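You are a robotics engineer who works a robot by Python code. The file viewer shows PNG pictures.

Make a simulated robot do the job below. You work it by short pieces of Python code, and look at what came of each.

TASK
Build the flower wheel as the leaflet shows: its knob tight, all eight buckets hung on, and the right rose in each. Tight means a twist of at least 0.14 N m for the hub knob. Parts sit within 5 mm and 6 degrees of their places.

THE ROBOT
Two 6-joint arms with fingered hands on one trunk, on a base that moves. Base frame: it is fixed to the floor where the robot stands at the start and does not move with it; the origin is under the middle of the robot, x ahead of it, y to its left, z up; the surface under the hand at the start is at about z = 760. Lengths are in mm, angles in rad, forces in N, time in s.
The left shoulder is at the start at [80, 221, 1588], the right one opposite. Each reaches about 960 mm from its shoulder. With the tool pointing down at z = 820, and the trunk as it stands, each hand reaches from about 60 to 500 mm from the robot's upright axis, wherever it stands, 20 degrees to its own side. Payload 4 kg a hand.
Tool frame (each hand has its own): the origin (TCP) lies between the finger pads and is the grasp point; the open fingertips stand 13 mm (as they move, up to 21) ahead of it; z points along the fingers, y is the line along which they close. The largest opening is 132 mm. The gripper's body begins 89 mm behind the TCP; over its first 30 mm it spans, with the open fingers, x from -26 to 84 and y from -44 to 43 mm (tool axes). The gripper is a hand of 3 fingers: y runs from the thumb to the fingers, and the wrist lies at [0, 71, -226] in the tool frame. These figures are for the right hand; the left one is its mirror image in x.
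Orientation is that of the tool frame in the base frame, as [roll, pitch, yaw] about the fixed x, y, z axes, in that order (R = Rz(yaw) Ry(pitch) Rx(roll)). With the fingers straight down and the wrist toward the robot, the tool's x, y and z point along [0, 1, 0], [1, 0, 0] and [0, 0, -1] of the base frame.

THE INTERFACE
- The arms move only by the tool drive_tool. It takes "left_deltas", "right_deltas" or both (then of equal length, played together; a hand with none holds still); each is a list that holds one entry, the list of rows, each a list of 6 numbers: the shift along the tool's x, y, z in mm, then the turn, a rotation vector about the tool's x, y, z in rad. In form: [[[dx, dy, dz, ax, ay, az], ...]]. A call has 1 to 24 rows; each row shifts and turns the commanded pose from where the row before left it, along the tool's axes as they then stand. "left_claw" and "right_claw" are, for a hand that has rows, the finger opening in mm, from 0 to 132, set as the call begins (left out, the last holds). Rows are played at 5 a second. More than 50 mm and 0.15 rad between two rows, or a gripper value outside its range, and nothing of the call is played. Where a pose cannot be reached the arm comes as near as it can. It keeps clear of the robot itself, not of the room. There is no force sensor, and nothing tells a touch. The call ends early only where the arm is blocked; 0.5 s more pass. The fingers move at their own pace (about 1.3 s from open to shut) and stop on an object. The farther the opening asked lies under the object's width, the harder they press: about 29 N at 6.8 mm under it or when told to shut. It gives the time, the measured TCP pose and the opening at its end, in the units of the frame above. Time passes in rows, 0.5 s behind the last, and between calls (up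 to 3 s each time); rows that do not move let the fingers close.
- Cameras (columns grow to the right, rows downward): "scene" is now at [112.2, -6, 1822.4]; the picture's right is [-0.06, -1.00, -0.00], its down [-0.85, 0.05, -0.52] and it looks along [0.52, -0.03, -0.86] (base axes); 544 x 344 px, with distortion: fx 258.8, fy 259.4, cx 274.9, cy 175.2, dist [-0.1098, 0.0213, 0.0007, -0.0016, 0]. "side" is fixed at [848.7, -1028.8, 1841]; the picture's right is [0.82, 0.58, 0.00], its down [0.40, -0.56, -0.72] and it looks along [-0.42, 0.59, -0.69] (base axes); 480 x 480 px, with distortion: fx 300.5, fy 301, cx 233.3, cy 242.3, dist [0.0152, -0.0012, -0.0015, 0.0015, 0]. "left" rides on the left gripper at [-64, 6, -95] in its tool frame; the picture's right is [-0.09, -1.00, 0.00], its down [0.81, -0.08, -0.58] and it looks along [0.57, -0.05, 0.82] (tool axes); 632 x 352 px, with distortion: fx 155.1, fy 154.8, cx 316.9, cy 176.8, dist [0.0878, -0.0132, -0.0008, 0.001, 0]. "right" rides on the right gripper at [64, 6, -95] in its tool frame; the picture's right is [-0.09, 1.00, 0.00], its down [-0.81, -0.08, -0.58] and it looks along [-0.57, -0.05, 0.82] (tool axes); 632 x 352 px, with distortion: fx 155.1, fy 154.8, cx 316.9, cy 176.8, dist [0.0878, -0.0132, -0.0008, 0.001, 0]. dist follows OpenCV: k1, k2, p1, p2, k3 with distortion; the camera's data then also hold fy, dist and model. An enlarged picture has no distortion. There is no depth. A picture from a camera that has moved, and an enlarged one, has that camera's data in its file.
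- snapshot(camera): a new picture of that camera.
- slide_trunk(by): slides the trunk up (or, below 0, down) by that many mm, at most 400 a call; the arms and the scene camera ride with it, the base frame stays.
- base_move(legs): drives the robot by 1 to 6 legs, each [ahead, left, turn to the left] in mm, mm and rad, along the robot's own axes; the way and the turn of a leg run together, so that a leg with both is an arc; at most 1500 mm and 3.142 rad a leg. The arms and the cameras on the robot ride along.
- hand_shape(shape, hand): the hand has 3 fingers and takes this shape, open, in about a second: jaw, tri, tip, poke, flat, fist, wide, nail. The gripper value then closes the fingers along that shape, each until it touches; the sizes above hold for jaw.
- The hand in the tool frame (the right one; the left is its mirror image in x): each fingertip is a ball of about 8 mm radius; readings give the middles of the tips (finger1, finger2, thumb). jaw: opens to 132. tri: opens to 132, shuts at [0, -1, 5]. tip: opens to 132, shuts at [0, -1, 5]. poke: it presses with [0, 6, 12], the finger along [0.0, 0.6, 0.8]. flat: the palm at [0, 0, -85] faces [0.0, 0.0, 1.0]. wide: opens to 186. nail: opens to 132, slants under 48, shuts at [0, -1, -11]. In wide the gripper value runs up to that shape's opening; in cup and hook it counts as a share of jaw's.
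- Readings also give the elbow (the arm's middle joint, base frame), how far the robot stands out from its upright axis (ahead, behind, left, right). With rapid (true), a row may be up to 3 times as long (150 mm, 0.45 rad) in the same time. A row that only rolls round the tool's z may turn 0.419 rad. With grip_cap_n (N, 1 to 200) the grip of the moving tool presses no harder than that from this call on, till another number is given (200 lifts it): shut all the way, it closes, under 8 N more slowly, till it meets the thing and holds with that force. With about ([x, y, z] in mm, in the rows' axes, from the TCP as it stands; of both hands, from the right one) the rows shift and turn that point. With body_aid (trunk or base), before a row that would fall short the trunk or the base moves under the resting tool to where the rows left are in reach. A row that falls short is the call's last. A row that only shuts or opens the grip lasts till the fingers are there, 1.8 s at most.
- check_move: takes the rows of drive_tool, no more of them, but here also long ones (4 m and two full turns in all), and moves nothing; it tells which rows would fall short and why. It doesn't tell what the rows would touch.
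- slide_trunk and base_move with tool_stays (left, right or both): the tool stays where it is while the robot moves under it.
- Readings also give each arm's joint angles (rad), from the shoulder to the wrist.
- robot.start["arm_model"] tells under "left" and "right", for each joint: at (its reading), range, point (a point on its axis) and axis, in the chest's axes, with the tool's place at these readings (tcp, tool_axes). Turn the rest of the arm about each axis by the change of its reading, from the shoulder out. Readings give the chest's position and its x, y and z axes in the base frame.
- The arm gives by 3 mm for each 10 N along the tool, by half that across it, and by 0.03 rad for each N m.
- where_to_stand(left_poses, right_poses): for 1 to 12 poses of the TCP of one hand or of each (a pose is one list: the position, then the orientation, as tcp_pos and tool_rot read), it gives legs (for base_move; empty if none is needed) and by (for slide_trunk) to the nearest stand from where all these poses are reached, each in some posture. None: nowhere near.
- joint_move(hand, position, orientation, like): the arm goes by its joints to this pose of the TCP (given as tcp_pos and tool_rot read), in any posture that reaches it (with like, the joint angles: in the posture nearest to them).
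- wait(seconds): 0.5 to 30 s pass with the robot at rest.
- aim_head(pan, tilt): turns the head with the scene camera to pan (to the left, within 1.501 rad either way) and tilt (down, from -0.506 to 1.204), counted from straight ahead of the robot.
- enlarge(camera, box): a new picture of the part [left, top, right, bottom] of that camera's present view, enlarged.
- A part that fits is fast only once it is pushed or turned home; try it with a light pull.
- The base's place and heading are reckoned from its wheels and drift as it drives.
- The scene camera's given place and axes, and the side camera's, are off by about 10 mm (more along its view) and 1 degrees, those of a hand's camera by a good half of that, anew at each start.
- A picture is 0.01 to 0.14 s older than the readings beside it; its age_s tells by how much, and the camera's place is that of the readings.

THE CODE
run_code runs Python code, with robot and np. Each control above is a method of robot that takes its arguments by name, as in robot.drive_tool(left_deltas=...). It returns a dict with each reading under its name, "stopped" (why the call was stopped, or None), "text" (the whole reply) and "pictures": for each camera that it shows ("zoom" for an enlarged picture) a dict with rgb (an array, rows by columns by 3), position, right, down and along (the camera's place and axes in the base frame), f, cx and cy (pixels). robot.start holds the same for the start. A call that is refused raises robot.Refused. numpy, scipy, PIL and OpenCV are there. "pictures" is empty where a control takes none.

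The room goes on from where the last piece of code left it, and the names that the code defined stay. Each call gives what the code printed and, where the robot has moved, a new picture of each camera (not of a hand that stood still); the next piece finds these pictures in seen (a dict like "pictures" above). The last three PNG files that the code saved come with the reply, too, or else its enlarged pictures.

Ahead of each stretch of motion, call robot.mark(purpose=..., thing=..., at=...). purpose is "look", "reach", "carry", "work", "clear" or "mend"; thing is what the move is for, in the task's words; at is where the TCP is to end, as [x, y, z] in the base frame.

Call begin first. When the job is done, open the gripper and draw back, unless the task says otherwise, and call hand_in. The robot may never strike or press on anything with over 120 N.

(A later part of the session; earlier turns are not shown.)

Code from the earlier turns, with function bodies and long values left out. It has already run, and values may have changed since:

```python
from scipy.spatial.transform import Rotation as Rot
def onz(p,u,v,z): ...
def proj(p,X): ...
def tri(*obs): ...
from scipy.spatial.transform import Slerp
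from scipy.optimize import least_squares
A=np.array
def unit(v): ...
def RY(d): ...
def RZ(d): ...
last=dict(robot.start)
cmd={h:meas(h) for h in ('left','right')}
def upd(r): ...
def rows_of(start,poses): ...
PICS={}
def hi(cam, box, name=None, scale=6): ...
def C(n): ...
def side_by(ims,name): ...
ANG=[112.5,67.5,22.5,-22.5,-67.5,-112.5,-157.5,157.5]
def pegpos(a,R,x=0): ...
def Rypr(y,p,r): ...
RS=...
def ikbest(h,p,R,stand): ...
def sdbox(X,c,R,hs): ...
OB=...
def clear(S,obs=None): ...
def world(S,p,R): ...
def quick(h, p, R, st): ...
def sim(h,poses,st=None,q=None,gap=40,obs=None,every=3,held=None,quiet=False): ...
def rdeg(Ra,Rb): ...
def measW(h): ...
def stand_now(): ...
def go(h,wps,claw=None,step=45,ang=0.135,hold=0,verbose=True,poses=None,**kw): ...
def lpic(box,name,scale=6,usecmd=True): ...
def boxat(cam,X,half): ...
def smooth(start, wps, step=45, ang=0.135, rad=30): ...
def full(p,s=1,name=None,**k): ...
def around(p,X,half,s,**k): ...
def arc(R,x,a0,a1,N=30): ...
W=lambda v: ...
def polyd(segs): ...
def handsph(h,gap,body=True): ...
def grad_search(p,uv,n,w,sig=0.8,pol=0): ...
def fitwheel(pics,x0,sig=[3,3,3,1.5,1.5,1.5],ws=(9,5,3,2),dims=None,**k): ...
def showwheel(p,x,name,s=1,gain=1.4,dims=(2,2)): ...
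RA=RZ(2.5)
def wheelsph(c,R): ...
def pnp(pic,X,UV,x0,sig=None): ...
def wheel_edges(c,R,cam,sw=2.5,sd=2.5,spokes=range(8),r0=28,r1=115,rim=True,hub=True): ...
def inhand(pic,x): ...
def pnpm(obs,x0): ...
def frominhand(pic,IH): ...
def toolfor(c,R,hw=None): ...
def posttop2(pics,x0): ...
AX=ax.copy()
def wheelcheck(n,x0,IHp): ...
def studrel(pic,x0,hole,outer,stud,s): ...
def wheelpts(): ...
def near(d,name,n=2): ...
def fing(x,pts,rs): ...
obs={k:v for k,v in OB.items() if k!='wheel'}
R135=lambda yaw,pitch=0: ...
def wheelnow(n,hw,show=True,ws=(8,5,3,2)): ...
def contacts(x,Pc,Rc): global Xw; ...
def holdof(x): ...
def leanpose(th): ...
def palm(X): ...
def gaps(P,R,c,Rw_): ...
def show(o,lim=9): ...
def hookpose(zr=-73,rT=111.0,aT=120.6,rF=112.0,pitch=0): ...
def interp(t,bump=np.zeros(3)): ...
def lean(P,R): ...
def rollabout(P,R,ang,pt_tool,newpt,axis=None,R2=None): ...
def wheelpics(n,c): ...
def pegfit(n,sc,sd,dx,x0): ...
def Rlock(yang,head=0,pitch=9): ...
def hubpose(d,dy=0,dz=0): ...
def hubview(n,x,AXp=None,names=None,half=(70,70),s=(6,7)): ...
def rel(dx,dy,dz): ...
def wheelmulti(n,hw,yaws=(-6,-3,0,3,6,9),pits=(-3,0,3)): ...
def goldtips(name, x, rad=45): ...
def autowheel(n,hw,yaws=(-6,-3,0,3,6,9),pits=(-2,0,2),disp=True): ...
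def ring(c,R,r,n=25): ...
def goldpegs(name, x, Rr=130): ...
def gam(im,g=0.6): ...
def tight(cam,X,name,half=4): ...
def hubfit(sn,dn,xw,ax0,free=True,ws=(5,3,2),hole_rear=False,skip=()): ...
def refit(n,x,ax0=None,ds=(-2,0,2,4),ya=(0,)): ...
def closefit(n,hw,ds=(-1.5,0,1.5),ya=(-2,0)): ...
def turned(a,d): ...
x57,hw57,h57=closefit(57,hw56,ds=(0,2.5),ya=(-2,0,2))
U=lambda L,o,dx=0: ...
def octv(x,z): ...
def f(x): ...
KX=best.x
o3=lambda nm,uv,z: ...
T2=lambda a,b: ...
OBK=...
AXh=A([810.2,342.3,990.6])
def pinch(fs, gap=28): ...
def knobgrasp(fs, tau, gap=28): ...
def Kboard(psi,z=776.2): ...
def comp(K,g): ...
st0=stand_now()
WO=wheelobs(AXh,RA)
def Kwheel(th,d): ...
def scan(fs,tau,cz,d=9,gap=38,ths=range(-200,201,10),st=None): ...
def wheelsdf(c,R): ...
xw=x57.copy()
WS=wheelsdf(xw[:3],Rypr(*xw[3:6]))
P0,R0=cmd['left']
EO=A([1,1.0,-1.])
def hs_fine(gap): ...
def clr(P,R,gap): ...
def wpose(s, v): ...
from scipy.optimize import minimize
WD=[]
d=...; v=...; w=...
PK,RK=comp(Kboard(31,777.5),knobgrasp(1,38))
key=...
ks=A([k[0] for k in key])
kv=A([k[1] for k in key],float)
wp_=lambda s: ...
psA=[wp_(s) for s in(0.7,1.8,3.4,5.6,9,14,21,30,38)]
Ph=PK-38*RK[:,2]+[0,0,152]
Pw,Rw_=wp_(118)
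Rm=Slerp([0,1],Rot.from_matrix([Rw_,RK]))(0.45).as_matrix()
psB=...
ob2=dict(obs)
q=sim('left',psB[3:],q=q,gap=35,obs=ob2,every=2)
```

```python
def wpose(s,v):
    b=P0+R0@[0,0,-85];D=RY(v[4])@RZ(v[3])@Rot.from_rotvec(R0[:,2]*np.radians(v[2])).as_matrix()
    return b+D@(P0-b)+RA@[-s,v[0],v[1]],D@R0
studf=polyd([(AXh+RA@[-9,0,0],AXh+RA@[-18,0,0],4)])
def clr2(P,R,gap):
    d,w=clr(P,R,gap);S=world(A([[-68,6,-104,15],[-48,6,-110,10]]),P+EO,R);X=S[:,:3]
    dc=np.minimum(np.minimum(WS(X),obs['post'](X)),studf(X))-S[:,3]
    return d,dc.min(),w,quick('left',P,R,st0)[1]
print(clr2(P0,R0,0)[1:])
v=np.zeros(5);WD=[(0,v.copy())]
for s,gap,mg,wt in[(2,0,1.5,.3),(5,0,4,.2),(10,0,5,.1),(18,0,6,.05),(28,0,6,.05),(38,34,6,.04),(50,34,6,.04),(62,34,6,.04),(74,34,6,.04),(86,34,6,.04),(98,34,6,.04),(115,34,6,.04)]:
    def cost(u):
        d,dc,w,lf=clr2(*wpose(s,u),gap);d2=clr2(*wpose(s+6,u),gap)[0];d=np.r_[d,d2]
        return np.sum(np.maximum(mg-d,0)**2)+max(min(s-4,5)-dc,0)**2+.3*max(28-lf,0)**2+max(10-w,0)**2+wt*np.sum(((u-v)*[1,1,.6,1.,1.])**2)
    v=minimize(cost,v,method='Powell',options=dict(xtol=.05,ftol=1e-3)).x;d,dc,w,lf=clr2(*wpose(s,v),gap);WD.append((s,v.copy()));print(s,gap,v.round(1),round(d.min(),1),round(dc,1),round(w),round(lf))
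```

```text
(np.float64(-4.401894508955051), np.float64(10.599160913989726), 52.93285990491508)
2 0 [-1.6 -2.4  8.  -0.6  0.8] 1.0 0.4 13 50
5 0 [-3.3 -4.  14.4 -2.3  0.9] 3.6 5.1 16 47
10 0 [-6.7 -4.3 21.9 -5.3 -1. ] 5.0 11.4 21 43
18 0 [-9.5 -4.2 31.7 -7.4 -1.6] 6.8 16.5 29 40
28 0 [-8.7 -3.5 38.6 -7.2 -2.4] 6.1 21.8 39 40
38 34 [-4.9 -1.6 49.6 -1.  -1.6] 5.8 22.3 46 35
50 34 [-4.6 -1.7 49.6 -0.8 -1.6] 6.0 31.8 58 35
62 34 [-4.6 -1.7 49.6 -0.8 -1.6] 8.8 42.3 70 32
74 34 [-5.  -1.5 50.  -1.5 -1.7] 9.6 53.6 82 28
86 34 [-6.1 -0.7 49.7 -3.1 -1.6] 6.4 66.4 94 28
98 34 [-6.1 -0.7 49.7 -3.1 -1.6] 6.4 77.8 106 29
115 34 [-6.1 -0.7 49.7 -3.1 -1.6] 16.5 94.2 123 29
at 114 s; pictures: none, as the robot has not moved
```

```python
key=[(0,[0,0,0,0,0]),(2,[-1.6,-2.4,8,-.6,.5]),(5,[-3.3,-4,15,-2,.5]),(10,[-5.5,-4.2,24,-3.5,-.7]),(18,[-6.5,-3.8,35,-4,-1.5]),(28,[-6,-2.8,44,-3,-1.7]),(38,[-4.9,-1.7,49.6,-1.2,-1.6]),(74,[-5,-1.5,50,-1.5,-1.7]),(86,[-6.1,-.7,49.7,-3.1,-1.6]),(115,[-6.1,-.7,49.7,-3.1,-1.6])]
ks=A([k[0] for k in key]);kv=A([k[1] for k in key],float);wp_=lambda s:wpose(s,A([np.interp(s,ks,kv[:,j]) for j in range(5)]))
print([(s,float(round(clr(*wp_(s),0 if s<36 else 34)[0].min(),1))) for s in [1,2,3,6,9,12,18,24,30,35,38,45,55,65,75,85,95,105,115]])
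psA=[wp_(s) for s in(0.8,2,4,7,11,17,26,38)]
Pw,Rw_=wp_(115);sl=Slerp([0,1],Rot.from_matrix([Rw_,RK]));Rm=sl(0.3).as_matrix();Rm2=sl(0.62).as_matrix()
psB=[wp_(s) for s in(50,66,84,102)]+smooth(wp_(102),[(Pw-[8,0,0],Rw_,20),(A([758,130,1065.]),Rm),(A([775,-90,1020.]),Rm2),(Ph,RK)],step=45,ang=0.135,rad=22)
q=sim('left',psA,gap=0,obs=obs,quiet=True);q=sim('left',psB[3:],q=q,gap=34,obs=ob2,every=2)
print(robot.check_move(left_deltas=[rows_of(cmd['left'],psA[::3]+[psA[-1]]+psB[::2][:19]+[psB[-1]])])['text'])
rr=A(rows_of(cmd['left'],psA+psB));print(np.linalg.norm(rr[:,:3],axis=1).max(),np.linalg.norm(rr[:,3:],axis=1).max(),len(psB))
```

```text
[(1, -1.3), (2, 1.0), (3, 1.9), (6, 4.1), (9, 5.2), (12, 5.6), (18, 6.0), (24, 5.9), (30, 6.5), (35, 7.7), (38, 5.6), (45, 5.4), (55, 5.9), (65, 9.4), (75, 9.3), (85, 6.3), (95, 5.9), (105, 9.3), (115, 16.5)]
n 8 worst 0.0 ext 630 dq 0.18 {'leaflet': (37, 7), 'leafstand': (129, 7), 'table': (221, 7), 'wall': (12, 0), 'post': (18, 6), 'buckets': (262, 7)}
0 [ 790.  377. 1065.] q [ 0.81  0.15  1.56 -0.69 -0.63 -0.48] e 0.0 ext 563 lf 30
2 [ 766.  310. 1065.] q [ 0.68  0.05  1.78 -0.62 -0.94 -0.5 ] e 0.0 ext 511 lf 59
4 [ 762.  221. 1065.] q [ 0.48  0.05  1.9  -0.59 -1.32 -0.43] e 0.0 ext 481 lf 85
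6 [ 759.  133. 1064.] q [ 0.3   0.12  1.93 -0.52 -1.65 -0.31] e 0.0 ext 472 lf 95
8 [ 764.   46. 1048.] q [ 0.17  0.23  1.84 -0.37 -1.88 -0.13] e 0.0 ext 496 lf 130
10 [ 771.  -40. 1030.] q [ 0.09  0.34  1.68 -0.14 -1.99  0.09] e 0.0 ext 535 lf 138
12 [ 776. -114. 1012.] q [ 0.05  0.45  1.5   0.13 -1.99  0.28] e 0.0 ext 576 lf 147
14 [ 779. -171.  994.] q [ 0.04  0.53  1.31  0.39 -1.91  0.4 ] e 0.0 ext 615 lf 150
16 [ 782. -228.  976.] q [ 0.04  0.62  1.06  0.64 -1.79  0.44] e 0.0 ext 658 lf 155
17 [ 783. -256.  967.] q [ 0.03  0.68  0.89  0.76 -1.71  0.42] e 0.0 ext 680 lf 161
n 18 worst 0.0 ext 680 dq 0.2 {'leaflet': (30, 0), 'leafstand': (121, 1), 'table': (178, 17), 'wall': (111, 0), 'post': (54, 0), 'buckets': (150, 13), 'wheel': (10, 0)}
every row is in reach
left fingertips at the last pose, as now bent (base frame): [[788.0, -262.0, 970.0], [783.0, -244.0, 956.0], [785.0, -252.0, 964.0]]
44.204779895232114 0.148356636509671 21
at 114 s; pictures: scene, side
```

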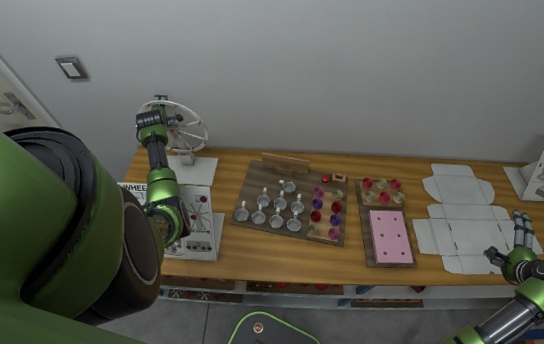

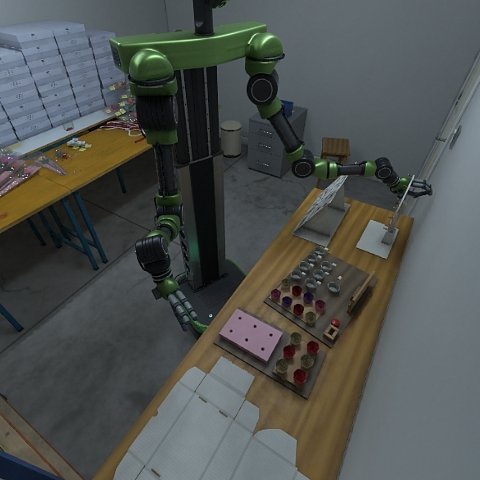

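```python
robot.mark(purpose='clear',thing='wheel',at=[float(x) for x in psA[-1][0]])
r=go('left',None,poses=psA,hold=0)
X=arc(155,0,0,360,20)+AXh
hi('scene',boxat('scene',X,6),'s58');hi('side',boxat('side',np.vstack([X-[25,0,0],X+[25,0,0]]),6),'d58')
x58=fitwheel(['s58','d58'],x57,dims=(2.5,2.5),ws=(5,3,2));print(x58-x57)
side_by([showwheel('s58',x58,None,1.3,1.3,(2.5,2.5)),showwheel('d58',x58,None,1.5,1.4,(2.5,2.5))],'z1.png')
```

```text
left cmd [ 853.51  384.15 1064.3 ] err [ 3.57  1.56 -0.3 ] rot err [-0.03 -0.08  0.12] gap 0.1 t 116.5 chest z 1462.4
[808.24 342.15 990.49   1.64   0.03  -0.1 ] med 0.39 inl 445 / 864 sd [0.04 0.05 0.06 0.03 0.02 0.04]
[-2.08 -0.37 -0.57 -0.06 -0.55 -0.1 ]
at 118 s; pictures: scene, left, side, z1.png
```

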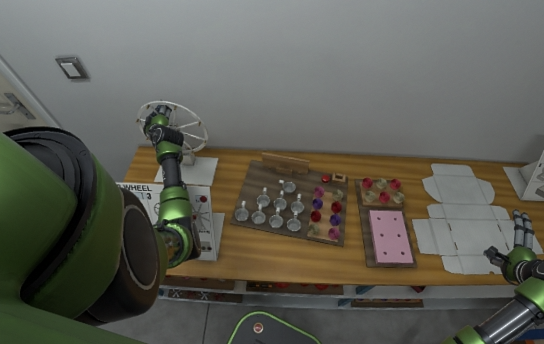

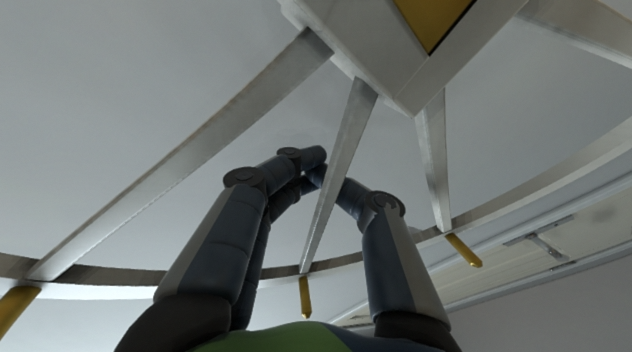

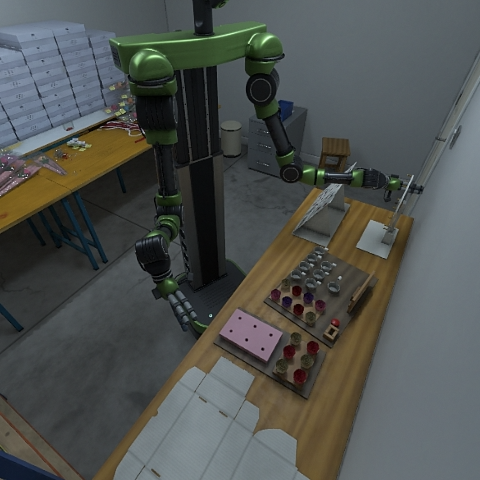

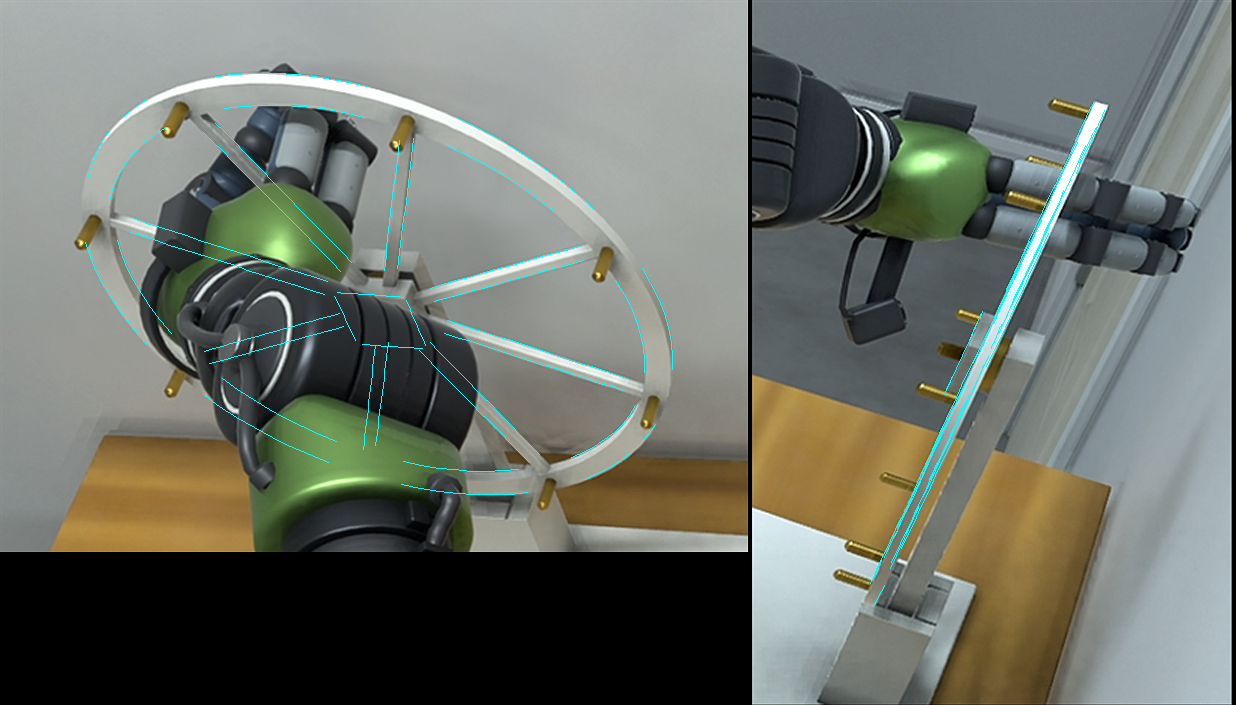

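```python
robot.mark(purpose='reach',thing='hub knob',at=[float(x) for x in Ph])
r=go('left',None,poses=psB,claw=37,hold=0)
X=arc(155,0,0,360,20)+AXh
hi('scene',boxat('scene',X,6),'s59');hi('side',boxat('side',np.vstack([X-[25,0,0],X+[25,0,0]]),6),'d59')
x59=fitwheel(['s59','d59'],x58,dims=(2.5,2.5),ws=(5,3,2));print(x59-x58)
tight('side',AX,'td59');tight('scene',AX,'ts59')
side_by([gam(around('ts59',AX+[-3,0,0],100,3.3,gain=1.3),.8),gam(around('td59',AX+[0,0,0],100,3.3,gain=1.3),.7)],'z1.png');print(r['left_fingertips'])
```

```text
left cmd [ 783.17 -256.1   966.57] err [ 2.8   0.77 -2.27] rot err [ 0.25 -0.11 -0.16] gap 36.4 t 122.9 chest z 1461.1
[808.12 342.27 990.76   1.66  -0.01  -0.05] med 0.34 inl 577 / 864 sd [0.04 0.05 0.05 0.02 0.02 0.03]
[-0.12  0.12  0.27  0.02 -0.04  0.06]
(np.float64(163.0), np.float64(75.0), np.float64(363.0), np.float64(275.0))
(np.float64(134.0), np.float64(139.0), np.float64(334.0), np.float64(339.0))
[[-12.6, 25.5, 5.0], [12.6, 26.1, 5.3], [0.2, -27.2, 4.3]]
at 123 s; pictures: scene, left, side, z1.png
```

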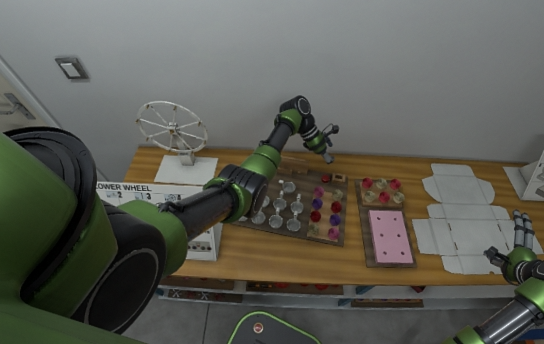

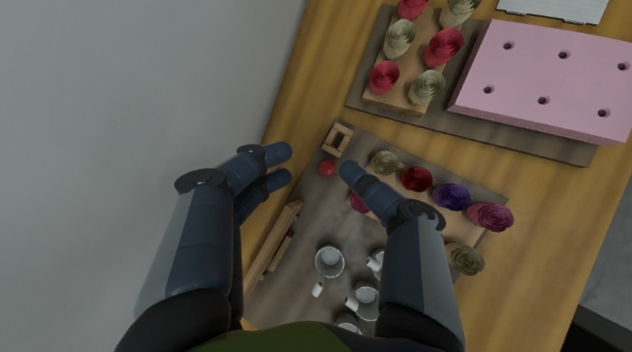

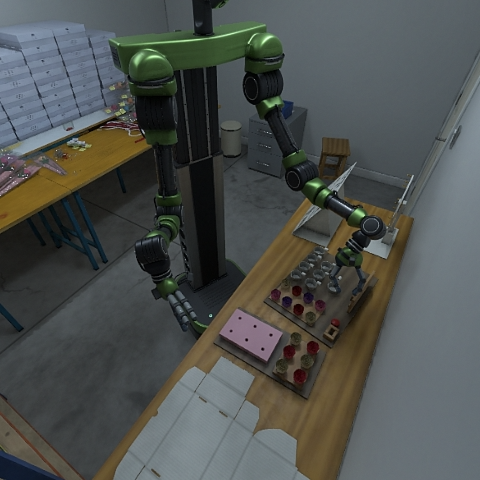

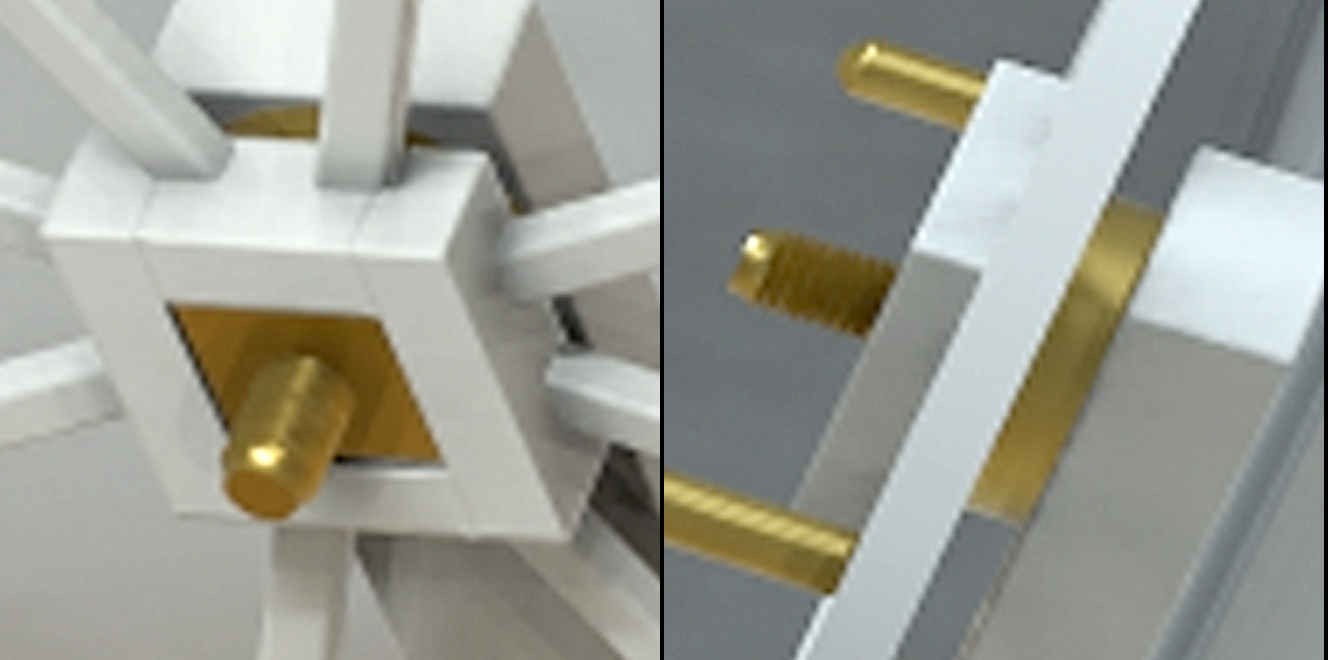

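```python
WH=x59.copy();RW=Rypr(*WH[3:6])
ST,e=tri((C('ts59'),163+261/3.3,75+490/3.3),(C('td59'),134+(740-664)/3.3,139+263/3.3));print('stud tip',ST,e,RW.T@(ST-WH[:3]))
def trunk(by):
    z0=last['chest position'][2];r=upd(robot.slide_trunk(by=float(by)))
    if r['stopped']: print(r['text'])
    for h in('left','right'): cmd[h]=(cmd[h][0]+[0,0,by],cmd[h][1])
    p,R=measW('left');print('trunk',z0,'->',r['chest position'][2],'err',p-cmd['left'][0],rdeg(R,cmd['left'][1]),'t',r['clock']);return r
robot.mark(purpose='reach',thing='hub knob',at=[float(x) for x in Ph-[0,0,152]])
r=trunk(-152)
p=lpic([230,80,430,260],'lk0',4)
ov=[np.vstack([octv(KX,z),octv(KX,z)[:1]]) for z in(KX[2],KX[5])]
full(p,1.4,gain=1.6,lines=ov).save('z1.png');print(p['rgb'].shape)
```

```text
stud tip [787.43 341.45 989.84] [0.5, 0.5] [-20.71  -0.22  -0.92]
trunk 1461.1 -> 1310.4 err [ 3.2   0.67 -0.87] [-0.   -0.02 -0.2 ] t 125.3
(679, 755, 3)
at 125 s; pictures: scene, right, left, side, z1.png
```

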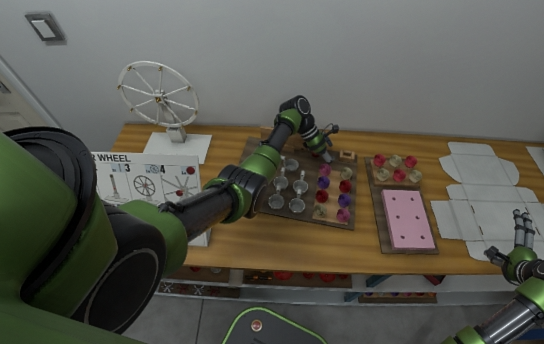

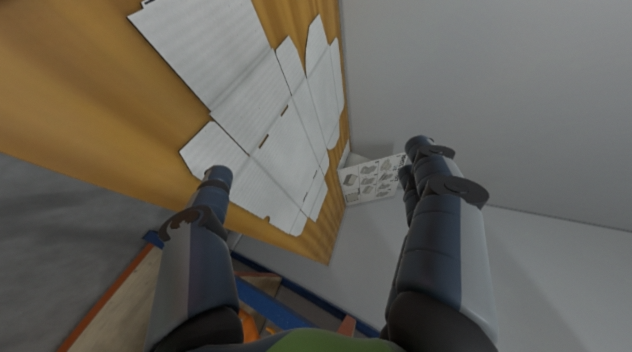

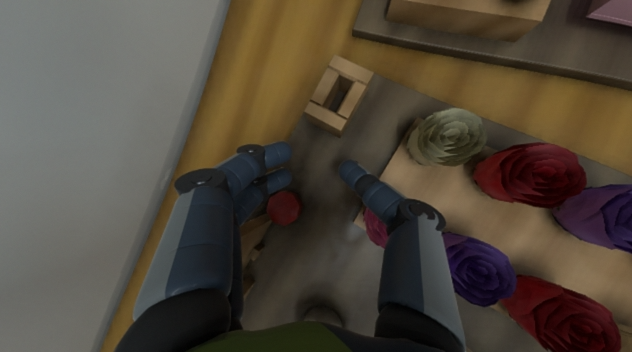

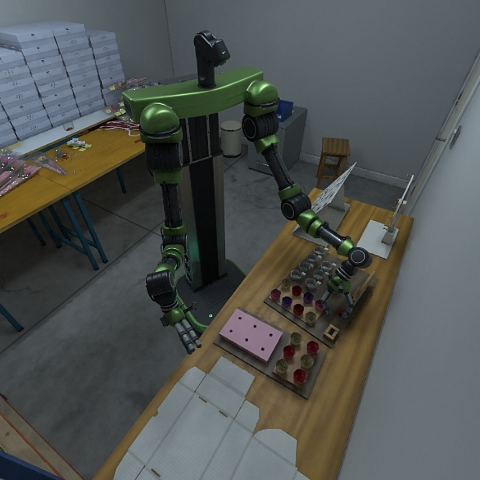

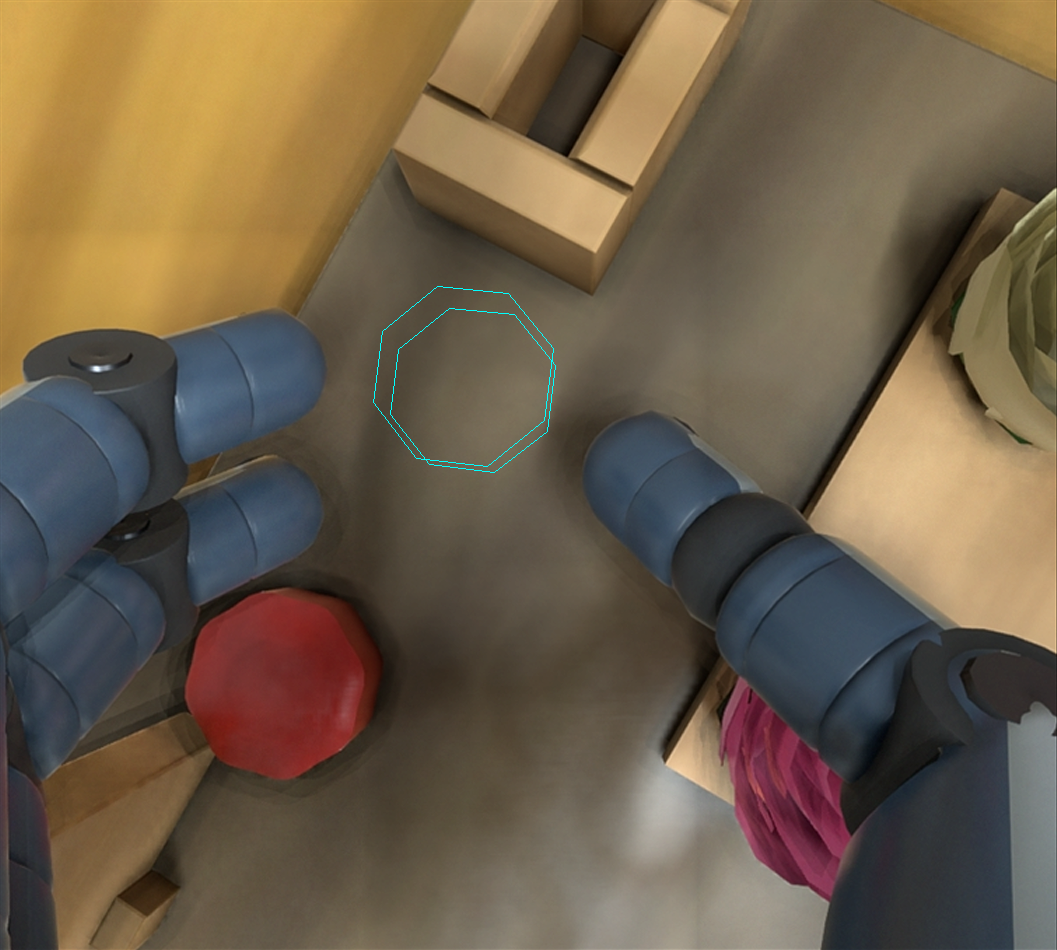

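```python
K2=onz(C('lk0'),277/1.4,683/1.4,783.5);print(K2)
tight('scene',K2,'ks2');tight('side',K2,'kd2')
X=A([[520,80,767],[860,60,860],[520,-360,767],[860,-360,800]])
p=hi('scene',boxat('scene',X,2),'kk2');d=hi('side',boxat('side',X,2),'kkd2')
pts=A([[q[0],q[1],800] for q in RS])
side_by([full(p,1.,gain=1.4,pts=pts),full(d,1.,gain=1.4,pts=pts)],'z1.png')
side_by([gam(full(PICS['ks2'],1.2,gain=1.3),.8),gam(full(PICS['kd2'],1.3,gain=1.4),.7)],'z2.png')
print(r['text'])
```

```text
[ 804.24 -210.97  783.5 ]
clock: 125.3
left_tcp_pos: [786.4, -251.4, 813.7]
left_tool_rot: [2.923, 0.632, 1.789]
left_finger_gap: 36.4
left_shape: jaw
left_fingertips: [[-12.6, 25.5, 5.0], [12.6, 26.1, 5.3], [0.2, -27.2, 4.3]]
left_joint angles: [0.037, 0.675, 0.0, 0.902, 0.763, -1.716, 0.419]
left_elbow: [445.2, -5.2, 1039.8]
right_tcp_pos: [463.5, -725.8, 915.7]
right_tool_rot: [2.008, 0.003, 1.233]
right_finger_gap: 131.7
right_shape: jaw
right_fingertips: [[11.3, 74.6, 6.0], [-12.1, 74.3, 5.2], [0.0, -75.4, 4.3]]
right_joint angles: [0.571, 0.131, 0.0, 1.946, 0.229, -1.696, -0.496]
right_elbow: [103.0, -414.5, 942.6]
trunk travel left (down, up): [-563.0, 277.0]
robot x, y, heading: [45.6, -112.5, -0.34]
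stands out: [790.0, 290.0, 300.0, 492.0]
chest position: [48.5, -116.0, 1310.4]
chest axes: [[0.9438, -0.3305, -0.0027], [0.3305, 0.9438, 0.0004], [0.0024, -0.0013, 1.0]]
head pan, tilt: [0.45, 0.949]
at 125 s; pictures: z1.png, z2.png
```

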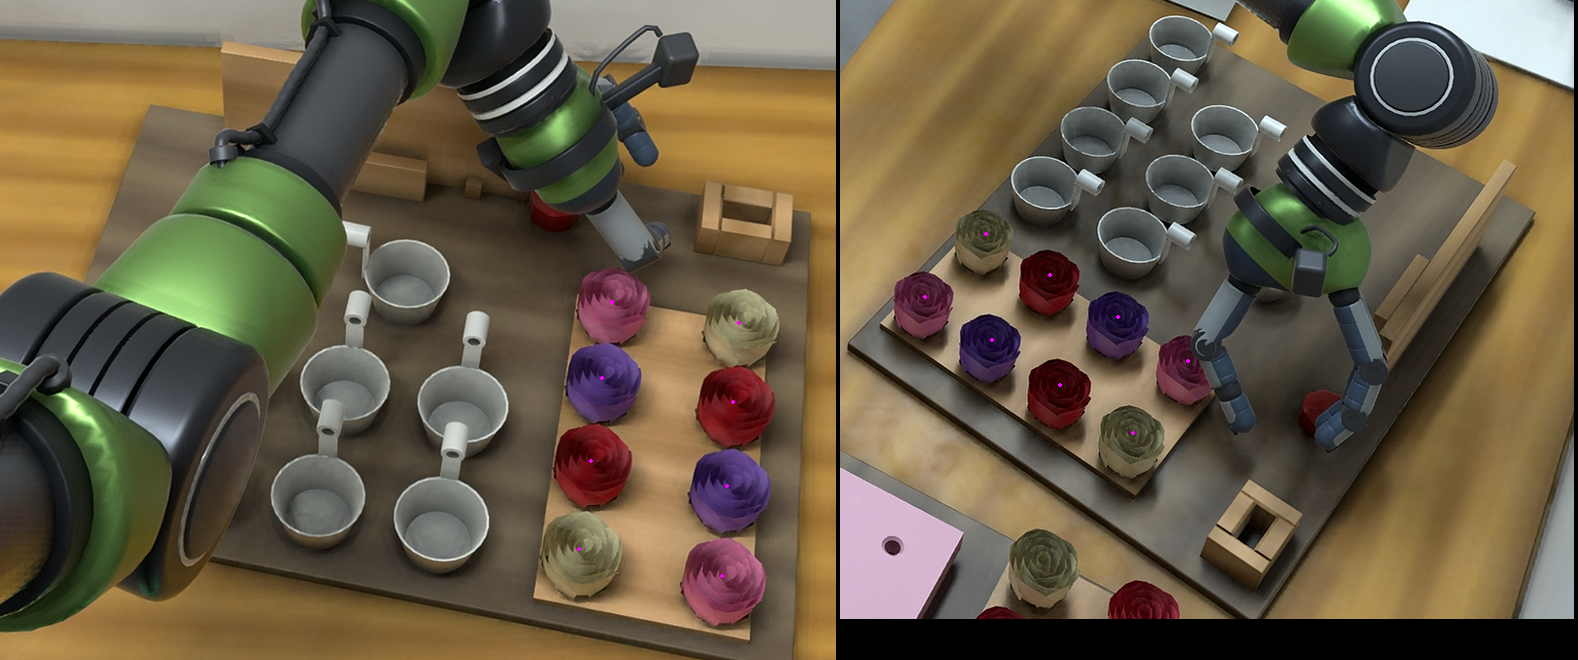

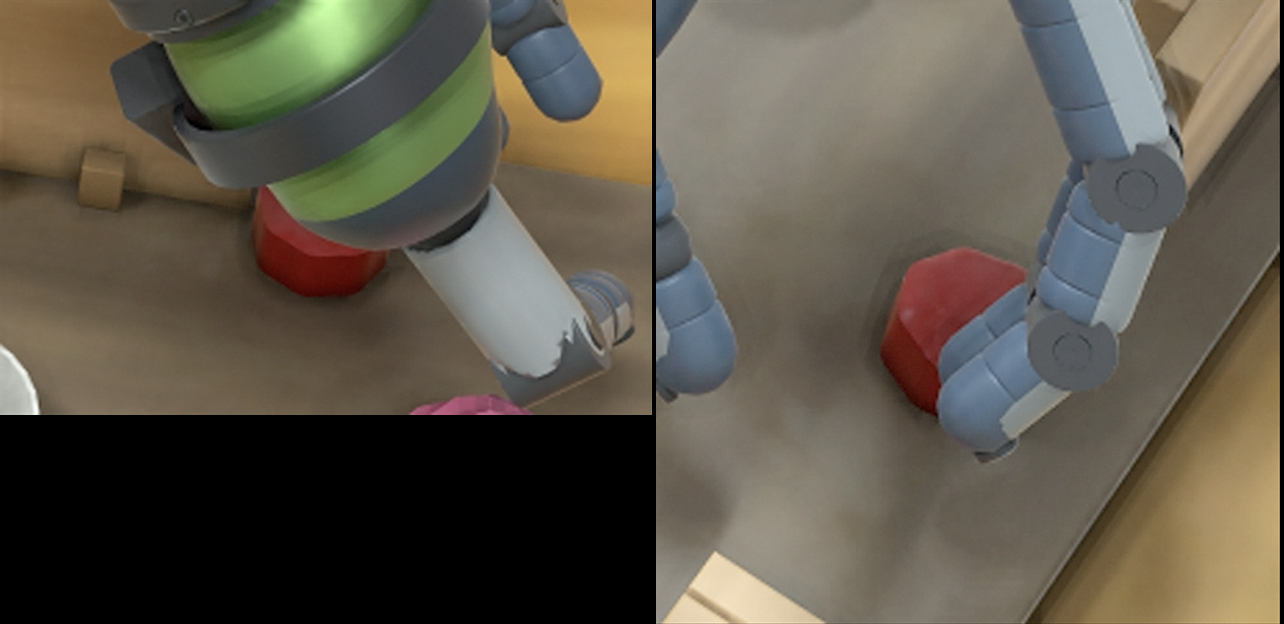

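```python
p=lpic([255,180,315,240],'lk1',8);gam(full(p,2,gain=1.8),.8).save('z1.png');print(p['rgb'].shape)
print('holder corner by hand cam',onz(C('lk0'),597/1.4,252/1.4,793),onz(C('lk0'),393/1.4,150/1.4,793))
```

```text
(469, 468, 3)
holder corner by hand cam [ 782.24 -298.73  793.  ] [ 820.15 -302.04  793.  ]
at 125 s; pictures: z1.png
```

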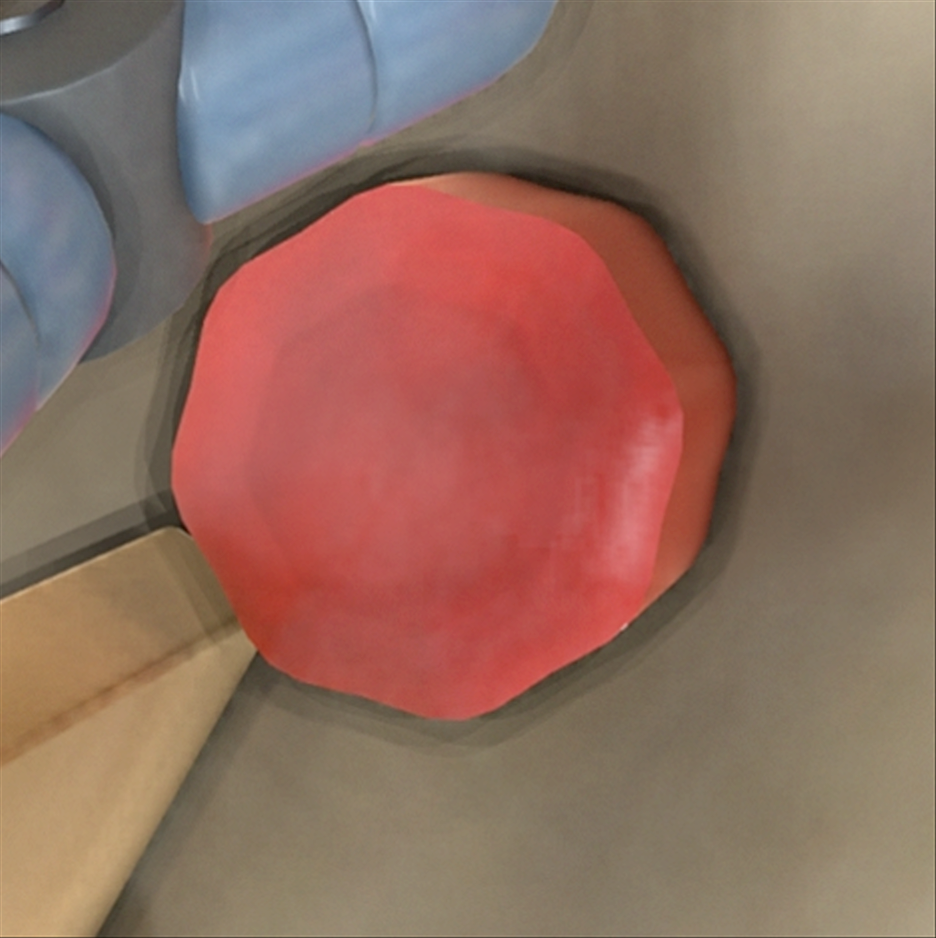

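```python
tv=A([(402,183),(583,236),(682,412),(642,612),(455,719),(268,663),(172,474),(222,285)])/2
def f(x):
    P=proj(C('lk1'),octv([x[0],x[1],0,x[3],x[2]],782.8));return np.concatenate([P[np.argmin(np.linalg.norm(P-u,axis=1))]-u for u in tv])
b=min((least_squares(f,[804,-211,ph,16.4]) for ph in(0,11,22,33)),key=lambda s:s.cost);print(b.x,np.abs(b.fun).mean())
print('rack end bottom',onz(C('lk1'),178/2,527/2,767.2))
KX=A([b.x[0]+1.0,b.x[1]-0.9,782.8,16.4,b.x[2],768.4]);print(KX)
ov=[np.vstack([octv(KX,z),octv(KX,z)[:1]]) for z in(KX[2],KX[5])]
side_by([gam(full(PICS['ks2'],1.2,gain=1.3,lines=ov),.8),gam(full(PICS['kd2'],1.3,gain=1.4,lines=ov),.7)],'z2.png')
st1=stand_now()
for fs,ps_ in((-1,(-80,-70,-60,-50,-40,-30,-15)),(1,(100,110,120,130,140,150,165)),(1,(-50,-30,-15))):
  for psi in ps_:
    for tau in(30,42):
        P,R=comp(Kboard(psi,777.3),knobgrasp(fs,tau));S=world(handsph('left',38),P,R);cl=clear(S,OBK)
        q,e,Pj=ikbest('left',P,R,st1)
        print(fs,psi,tau,{k:round(v) for k,v in cl.items() if k not in('board','wall')},'e',round(e),'ext',round(np.linalg.norm(Pj[4]-Pj[1])),q.round(1))
```

```text
[ 804.77 -210.39  -13.07   16.61] 1.8526045707436083
rack end bottom [ 822.58 -193.12  767.2 ]
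[ 805.77 -211.29  782.8    16.4   -13.07  768.4 ]
-1 -80 30 {'holder': 39, 'rack': 8, 'roses': 18, 'buckets': 20} e 0 ext 714 [-0.2  0.9  0.5 -0.7 -1.7 -0.3]
-1 -80 42 {'holder': 35, 'rack': 8, 'roses': 0, 'buckets': 15} e 0 ext 699 [-0.3  0.7  0.7 -0.8 -1.6 -0.2]
-1 -70 30 {'holder': 39, 'rack': 13, 'roses': 21, 'buckets': 22} e 10 ext 721 [-0.3  0.8  0.6 -0.6 -1.8 -0.2]
-1 -70 42 {'holder': 34, 'rack': 12, 'roses': 4, 'buckets': 19} e 0 ext 721 [-0.3  1.   0.2 -0.7 -1.6  0.1]
-1 -60 30 {'holder': 40, 'rack': 17, 'roses': 29, 'buckets': 26} e 26 ext 721 [-0.2  0.8  0.6 -0.5 -1.9 -0.1]
-1 -60 42 {'holder': 33, 'rack': 17, 'roses': 5, 'buckets': 26} e 26 ext 718 [-0.3  0.9  0.4 -0.6 -1.8  0.1]
-1 -50 30 {'holder': 42, 'rack': 16, 'roses': 28, 'buckets': 33} e 42 ext 721 [-0.2  0.9  0.6 -0.4 -2.   0.1]
-1 -50 42 {'holder': 34, 'rack': 17, 'roses': 3, 'buckets': 35} e 39 ext 721 [-0.3  0.8  0.6 -0.6 -1.9  0.2]
-1 -40 30 {'holder': 39, 'rack': 12, 'roses': 26, 'buckets': 42} e 55 ext 721 [-0.2  0.9  0.6 -0.3 -2.   0.3]
-1 -40 42 {'holder': 25, 'rack': 13, 'roses': 11, 'buckets': 45} e 62 ext 721 [-0.3  0.8  0.6 -0.5 -2.   0.4]
-1 -30 30 {'holder': 32, 'rack': 7, 'roses': 19, 'buckets': 50} e 61 ext 721 [-0.2  0.9  0.6 -0.2 -2.   0.4]
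-1 -30 42 {'holder': 12, 'rack': 8, 'roses': 9, 'buckets': 52} e 72 ext 721 [-0.3  0.9  0.6 -0.4 -2.   0.5]
-1 -15 30 {'holder': 30, 'rack': 0, 'roses': 14, 'buckets': 60} e 75 ext 721 [-0.2  0.9  0.6 -0.1 -2.   0.7]
-1 -15 42 {'holder': 7, 'rack': 1, 'roses': 7, 'buckets': 60} e 90 ext 721 [-0.2  0.9  0.6 -0.2 -2.   0.8]
1 100 30 {'holder': 28, 'rack': -13, 'roses': 45, 'buckets': 34} e 0 ext 644 [-0.1  0.5  1.1  0.4 -1.1  1.6]
1 100 42 {'holder': 23, 'rack': -12, 'roses': 28, 'buckets': 27} e 0 ext 628 [-0.1  0.4  1.2  0.3 -0.9  1.6]
1 110 30 {'holder': 26, 'rack': -10, 'roses': 48, 'buckets': 34} e 0 ext 646 [-0.1  0.5  1.1  0.3 -1.   1.9]
1 110 42 {'holder': 19, 'rack': -7, 'roses': 28, 'buckets': 30} e 0 ext 635 [-0.2  0.4  1.2  0.1 -0.8  1.9]
1 120 30 {'holder': 26, 'rack': -5, 'roses': 49, 'buckets': 36} e 0 ext 652 [-0.2  0.5  1.1  0.1 -0.9  2.1]
1 120 42 {'holder': 18, 'rack': -2, 'roses': 30, 'buckets': 34} e 0 ext 647 [-0.2  0.5  1.1 -0.1 -0.8  2.2]
1 130 30 {'holder': 27, 'rack': 1, 'roses': 46, 'buckets': 39} e 0 ext 661 [-0.2  0.6  1.  -0.  -0.9  2.4]
1 130 42 {'holder': 19, 'rack': 3, 'roses': 32, 'buckets': 40} e 0 ext 662 [-0.3  0.5  1.  -0.3 -0.8  2.5]
1 140 30 {'holder': 30, 'rack': 6, 'roses': 40, 'buckets': 43} e 0 ext 673 [-0.2  0.6  0.9 -0.2 -0.9  2.6]
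1 140 42 {'holder': 21, 'rack': 8, 'roses': 28, 'buckets': 45} e 0 ext 681 [-0.3  0.6  0.9 -0.5 -0.8  2.8]
1 150 30 {'holder': 35, 'rack': 11, 'roses': 34, 'buckets': 46} e 0 ext 687 [-0.2  0.7  0.8 -0.4 -0.9  2.9]
1 150 42 {'holder': 25, 'rack': 12, 'roses': 24, 'buckets': 48} e 15 ext 702 [-0.3  0.7  0.7 -0.7 -0.9  3. ]
1 165 30 {'holder': 46, 'rack': 18, 'roses': 29, 'buckets': 47} e 0 ext 711 [-0.2  0.8  0.5 -0.6 -0.9 -3. ]
1 165 42 {'holder': 34, 'rack': 18, 'roses': 22, 'buckets': 51} e 16 ext 718 [-0.3  0.9  0.4 -0.8 -0.9 -2.9]
1 -50 30 {'holder': 50, 'rack': -15, 'roses': 60, 'buckets': 36} e 87 ext 721 [-0.   0.9  0.6 -0.1 -2.  -0.9]
1 -50 42 {'holder': 53, 'rack': -17, 'roses': 62, 'buckets': 38} e 106 ext 721 [ 0.   0.9  0.6  0.  -2.  -1. ]
1 -30 30 {'holder': 53, 'rack': -14, 'roses': 53, 'buckets': 23} e 72 ext 721 [ 0.   0.9  0.6  0.1 -2.  -0.6]
1 -30 42 {'holder': 56, 'rack': -29, 'roses': 53, 'buckets': 21} e 86 ext 721 [ 0.1  0.9  0.6  0.2 -2.  -0.7]
1 -15 30 {'holder': 57, 'rack': -12, 'roses': 46, 'buckets': 20} e 59 ext 721 [ 0.1  0.9  0.6  0.3 -2.  -0.4]
1 -15 42 {'holder': 60, 'rack': -27, 'roses': 46, 'buckets': 15} e 65 ext 721 [ 0.1  0.8  0.6  0.4 -2.  -0.4]
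at 125 s; pictures: z2.png
```

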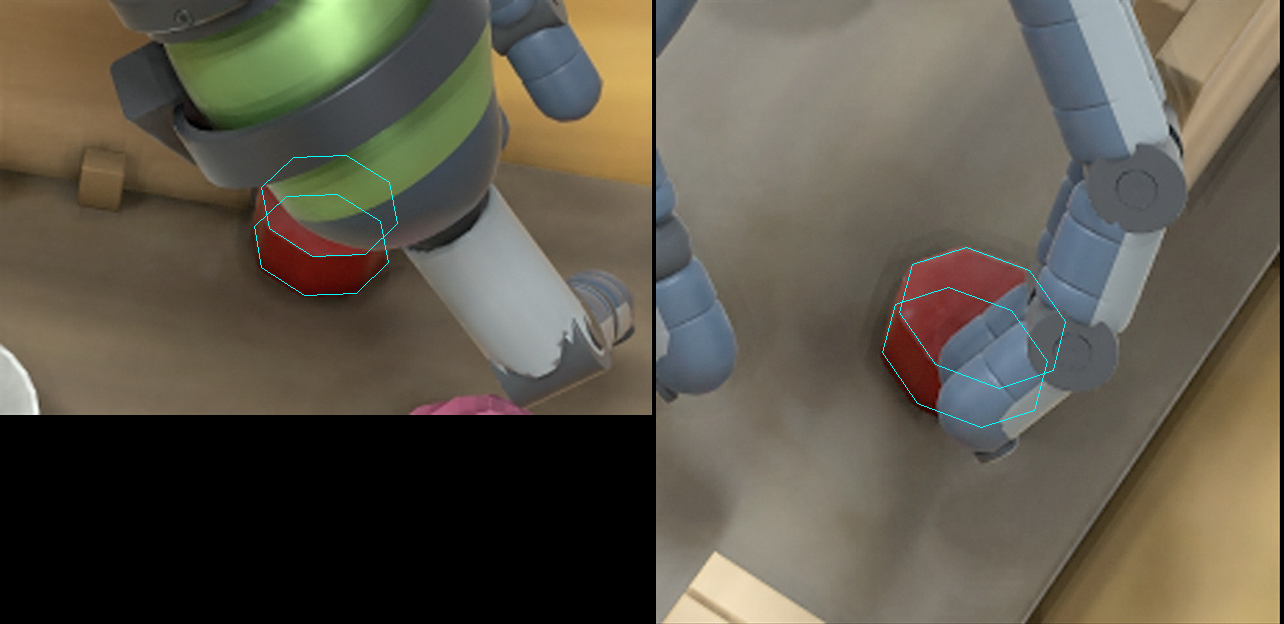

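```python
FS,TAU=-1,37
gK=knobgrasp(FS,TAU,29);EK=A([2.5,0.2,-1.])
PK,RK2=comp(Kboard(-80.6,777.3),gK);PK=PK-EK
Pp=PK-26*unit(RK2[:,2]+A([0,0,-.6]));sl=Slerp([0,1],Rot.from_matrix([cmd['left'][1],RK2]));print(np.degrees(Rot.from_matrix(cmd['left'][1].T@RK2).magnitude()))
OBK['knob']=lambda X:np.maximum(np.hypot(X[:,0]-KX[0],X[:,1]-KX[1])-16,X[:,2]-785)
ps=smooth(cmd['left'],[(A([758,-238,835.]),sl(.3).as_matrix()),(A([762,-222,835.]),sl(.75).as_matrix()),(Pp,RK2)],step=30,ang=.14,rad=20)
q=sim('left',ps+[(PK+EK,RK2)],gap=38,obs=OBK|{'leaflet':OB['leaflet']},every=2)
print(robot.check_move(left_deltas=[rows_of(cmd['left'],ps+[(PK,RK2)])])['text'])
```

```text
99.88686575720537
0 [ 777. -251.  820.] q [ 0.02  0.67  0.95  0.66 -1.78  0.39] e 0.0 ext 673 lf 107
2 [ 764. -242.  830.] q [-0.04  0.66  1.05  0.44 -1.92  0.31] e 0.0 ext 659 lf 120
4 [ 759. -235.  835.] q [-0.09  0.67  1.08  0.21 -2.    0.17] e 0.0 ext 654 lf 135
5 [ 759. -232.  835.] q [-0.13  0.68  1.08  0.08 -2.01  0.09] e 4.0 ext 655 lf 143
6 [ 760. -230.  835.] q [-0.16  0.68  1.07 -0.04 -2.01  0.01] e 6.0 ext 655 lf 151
7 [ 761. -227.  835.] q [-0.19  0.68  1.07 -0.17 -2.01 -0.07] e 5.1 ext 656 lf 158
8 [ 761. -224.  835.] q [-0.22  0.67  1.07 -0.29 -2.01 -0.15] e 1.2 ext 656 lf 165
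10 [ 775. -218.  825.] q [-0.26  0.67  1.   -0.53 -1.91 -0.29] e 0.0 ext 666 lf 177
12 [ 795. -211.  809.] q [-0.29  0.69  0.86 -0.74 -1.76 -0.36] e 0.0 ext 683 lf 185
13 [ 808. -210.  784.] q [-0.28  0.76  0.66 -0.73 -1.65 -0.28] e 0.0 ext 703 lf 190
n 14 worst 6.0 ext 703 dq 0.2 {'holder': (37, 13), 'rack': (8, 13), 'roses': (7, 13), 'board': (1, 13), 'wall': (119, 13), 'buckets': (17, 13), 'knob': (4, 13), 'leaflet': (107, 0)}
every row is in reach
left fingertips at the last pose, as now bent (base frame): [[812.0, -232.0, 778.0], [829.0, -223.0, 792.0], [802.0, -179.0, 777.0]]
at 125 s; pictures: scene, side
```

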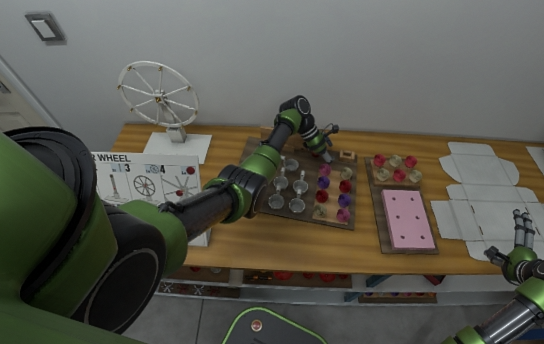

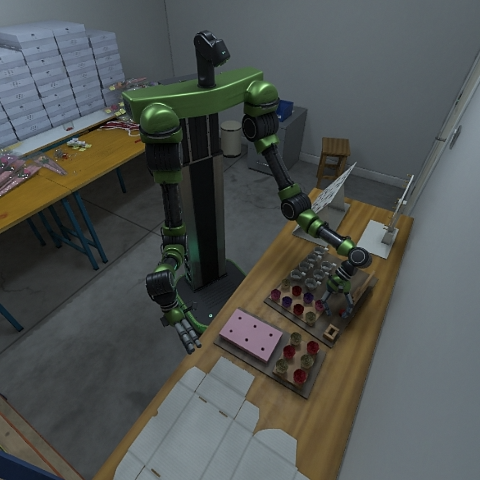

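```python
L5=RZ(-25)@RY(-5)@RZ(25)
ps=smooth(cmd['left'],[(A([762,-238,832.]),L5@sl(.3).as_matrix()),(A([768,-222,830.]),L5@sl(.72).as_matrix()),(Pp,RK2)],step=30,ang=.14,rad=20)
q=sim('left',ps,gap=38,obs=OBK|{'leaflet':OB['leaflet']},quiet=True)
robot.mark(purpose='reach',thing='hub knob',at=[float(x) for x in Pp])
r=go('left',None,poses=ps,claw=39,hold=1)
p=lpic([250,110,400,240],'lk2',5)
ov=[np.vstack([octv(KX,z),octv(KX,z)[:1]]) for z in(KX[2],KX[5])]
gam(full(p,1.4,gain=1.6,lines=ov),.8).save('z1.png');print(p['rgb'].shape,r['left_fingertips'])
```

```text
n 13 worst 0.0 ext 683 dq 0.13 {'holder': (43, 0), 'rack': (9, 0), 'roses': (9, 2), 'board': (26, 12), 'wall': (132, 12), 'buckets': (22, 12), 'knob': (8, 12), 'leaflet': (107, 0)}
left cmd [ 794.82 -211.14  809.29] err [3.9  1.95 0.01] rot err [ 0.04 -0.01 -0.21] gap 38.4 t 129.3 chest z 1310.8
(628, 725, 3) [[-11.3, 26.9, 4.7], [12.4, 26.8, 4.8], [0.0, -28.2, 3.9]]
at 129 s; pictures: scene, left, side, z1.png
```

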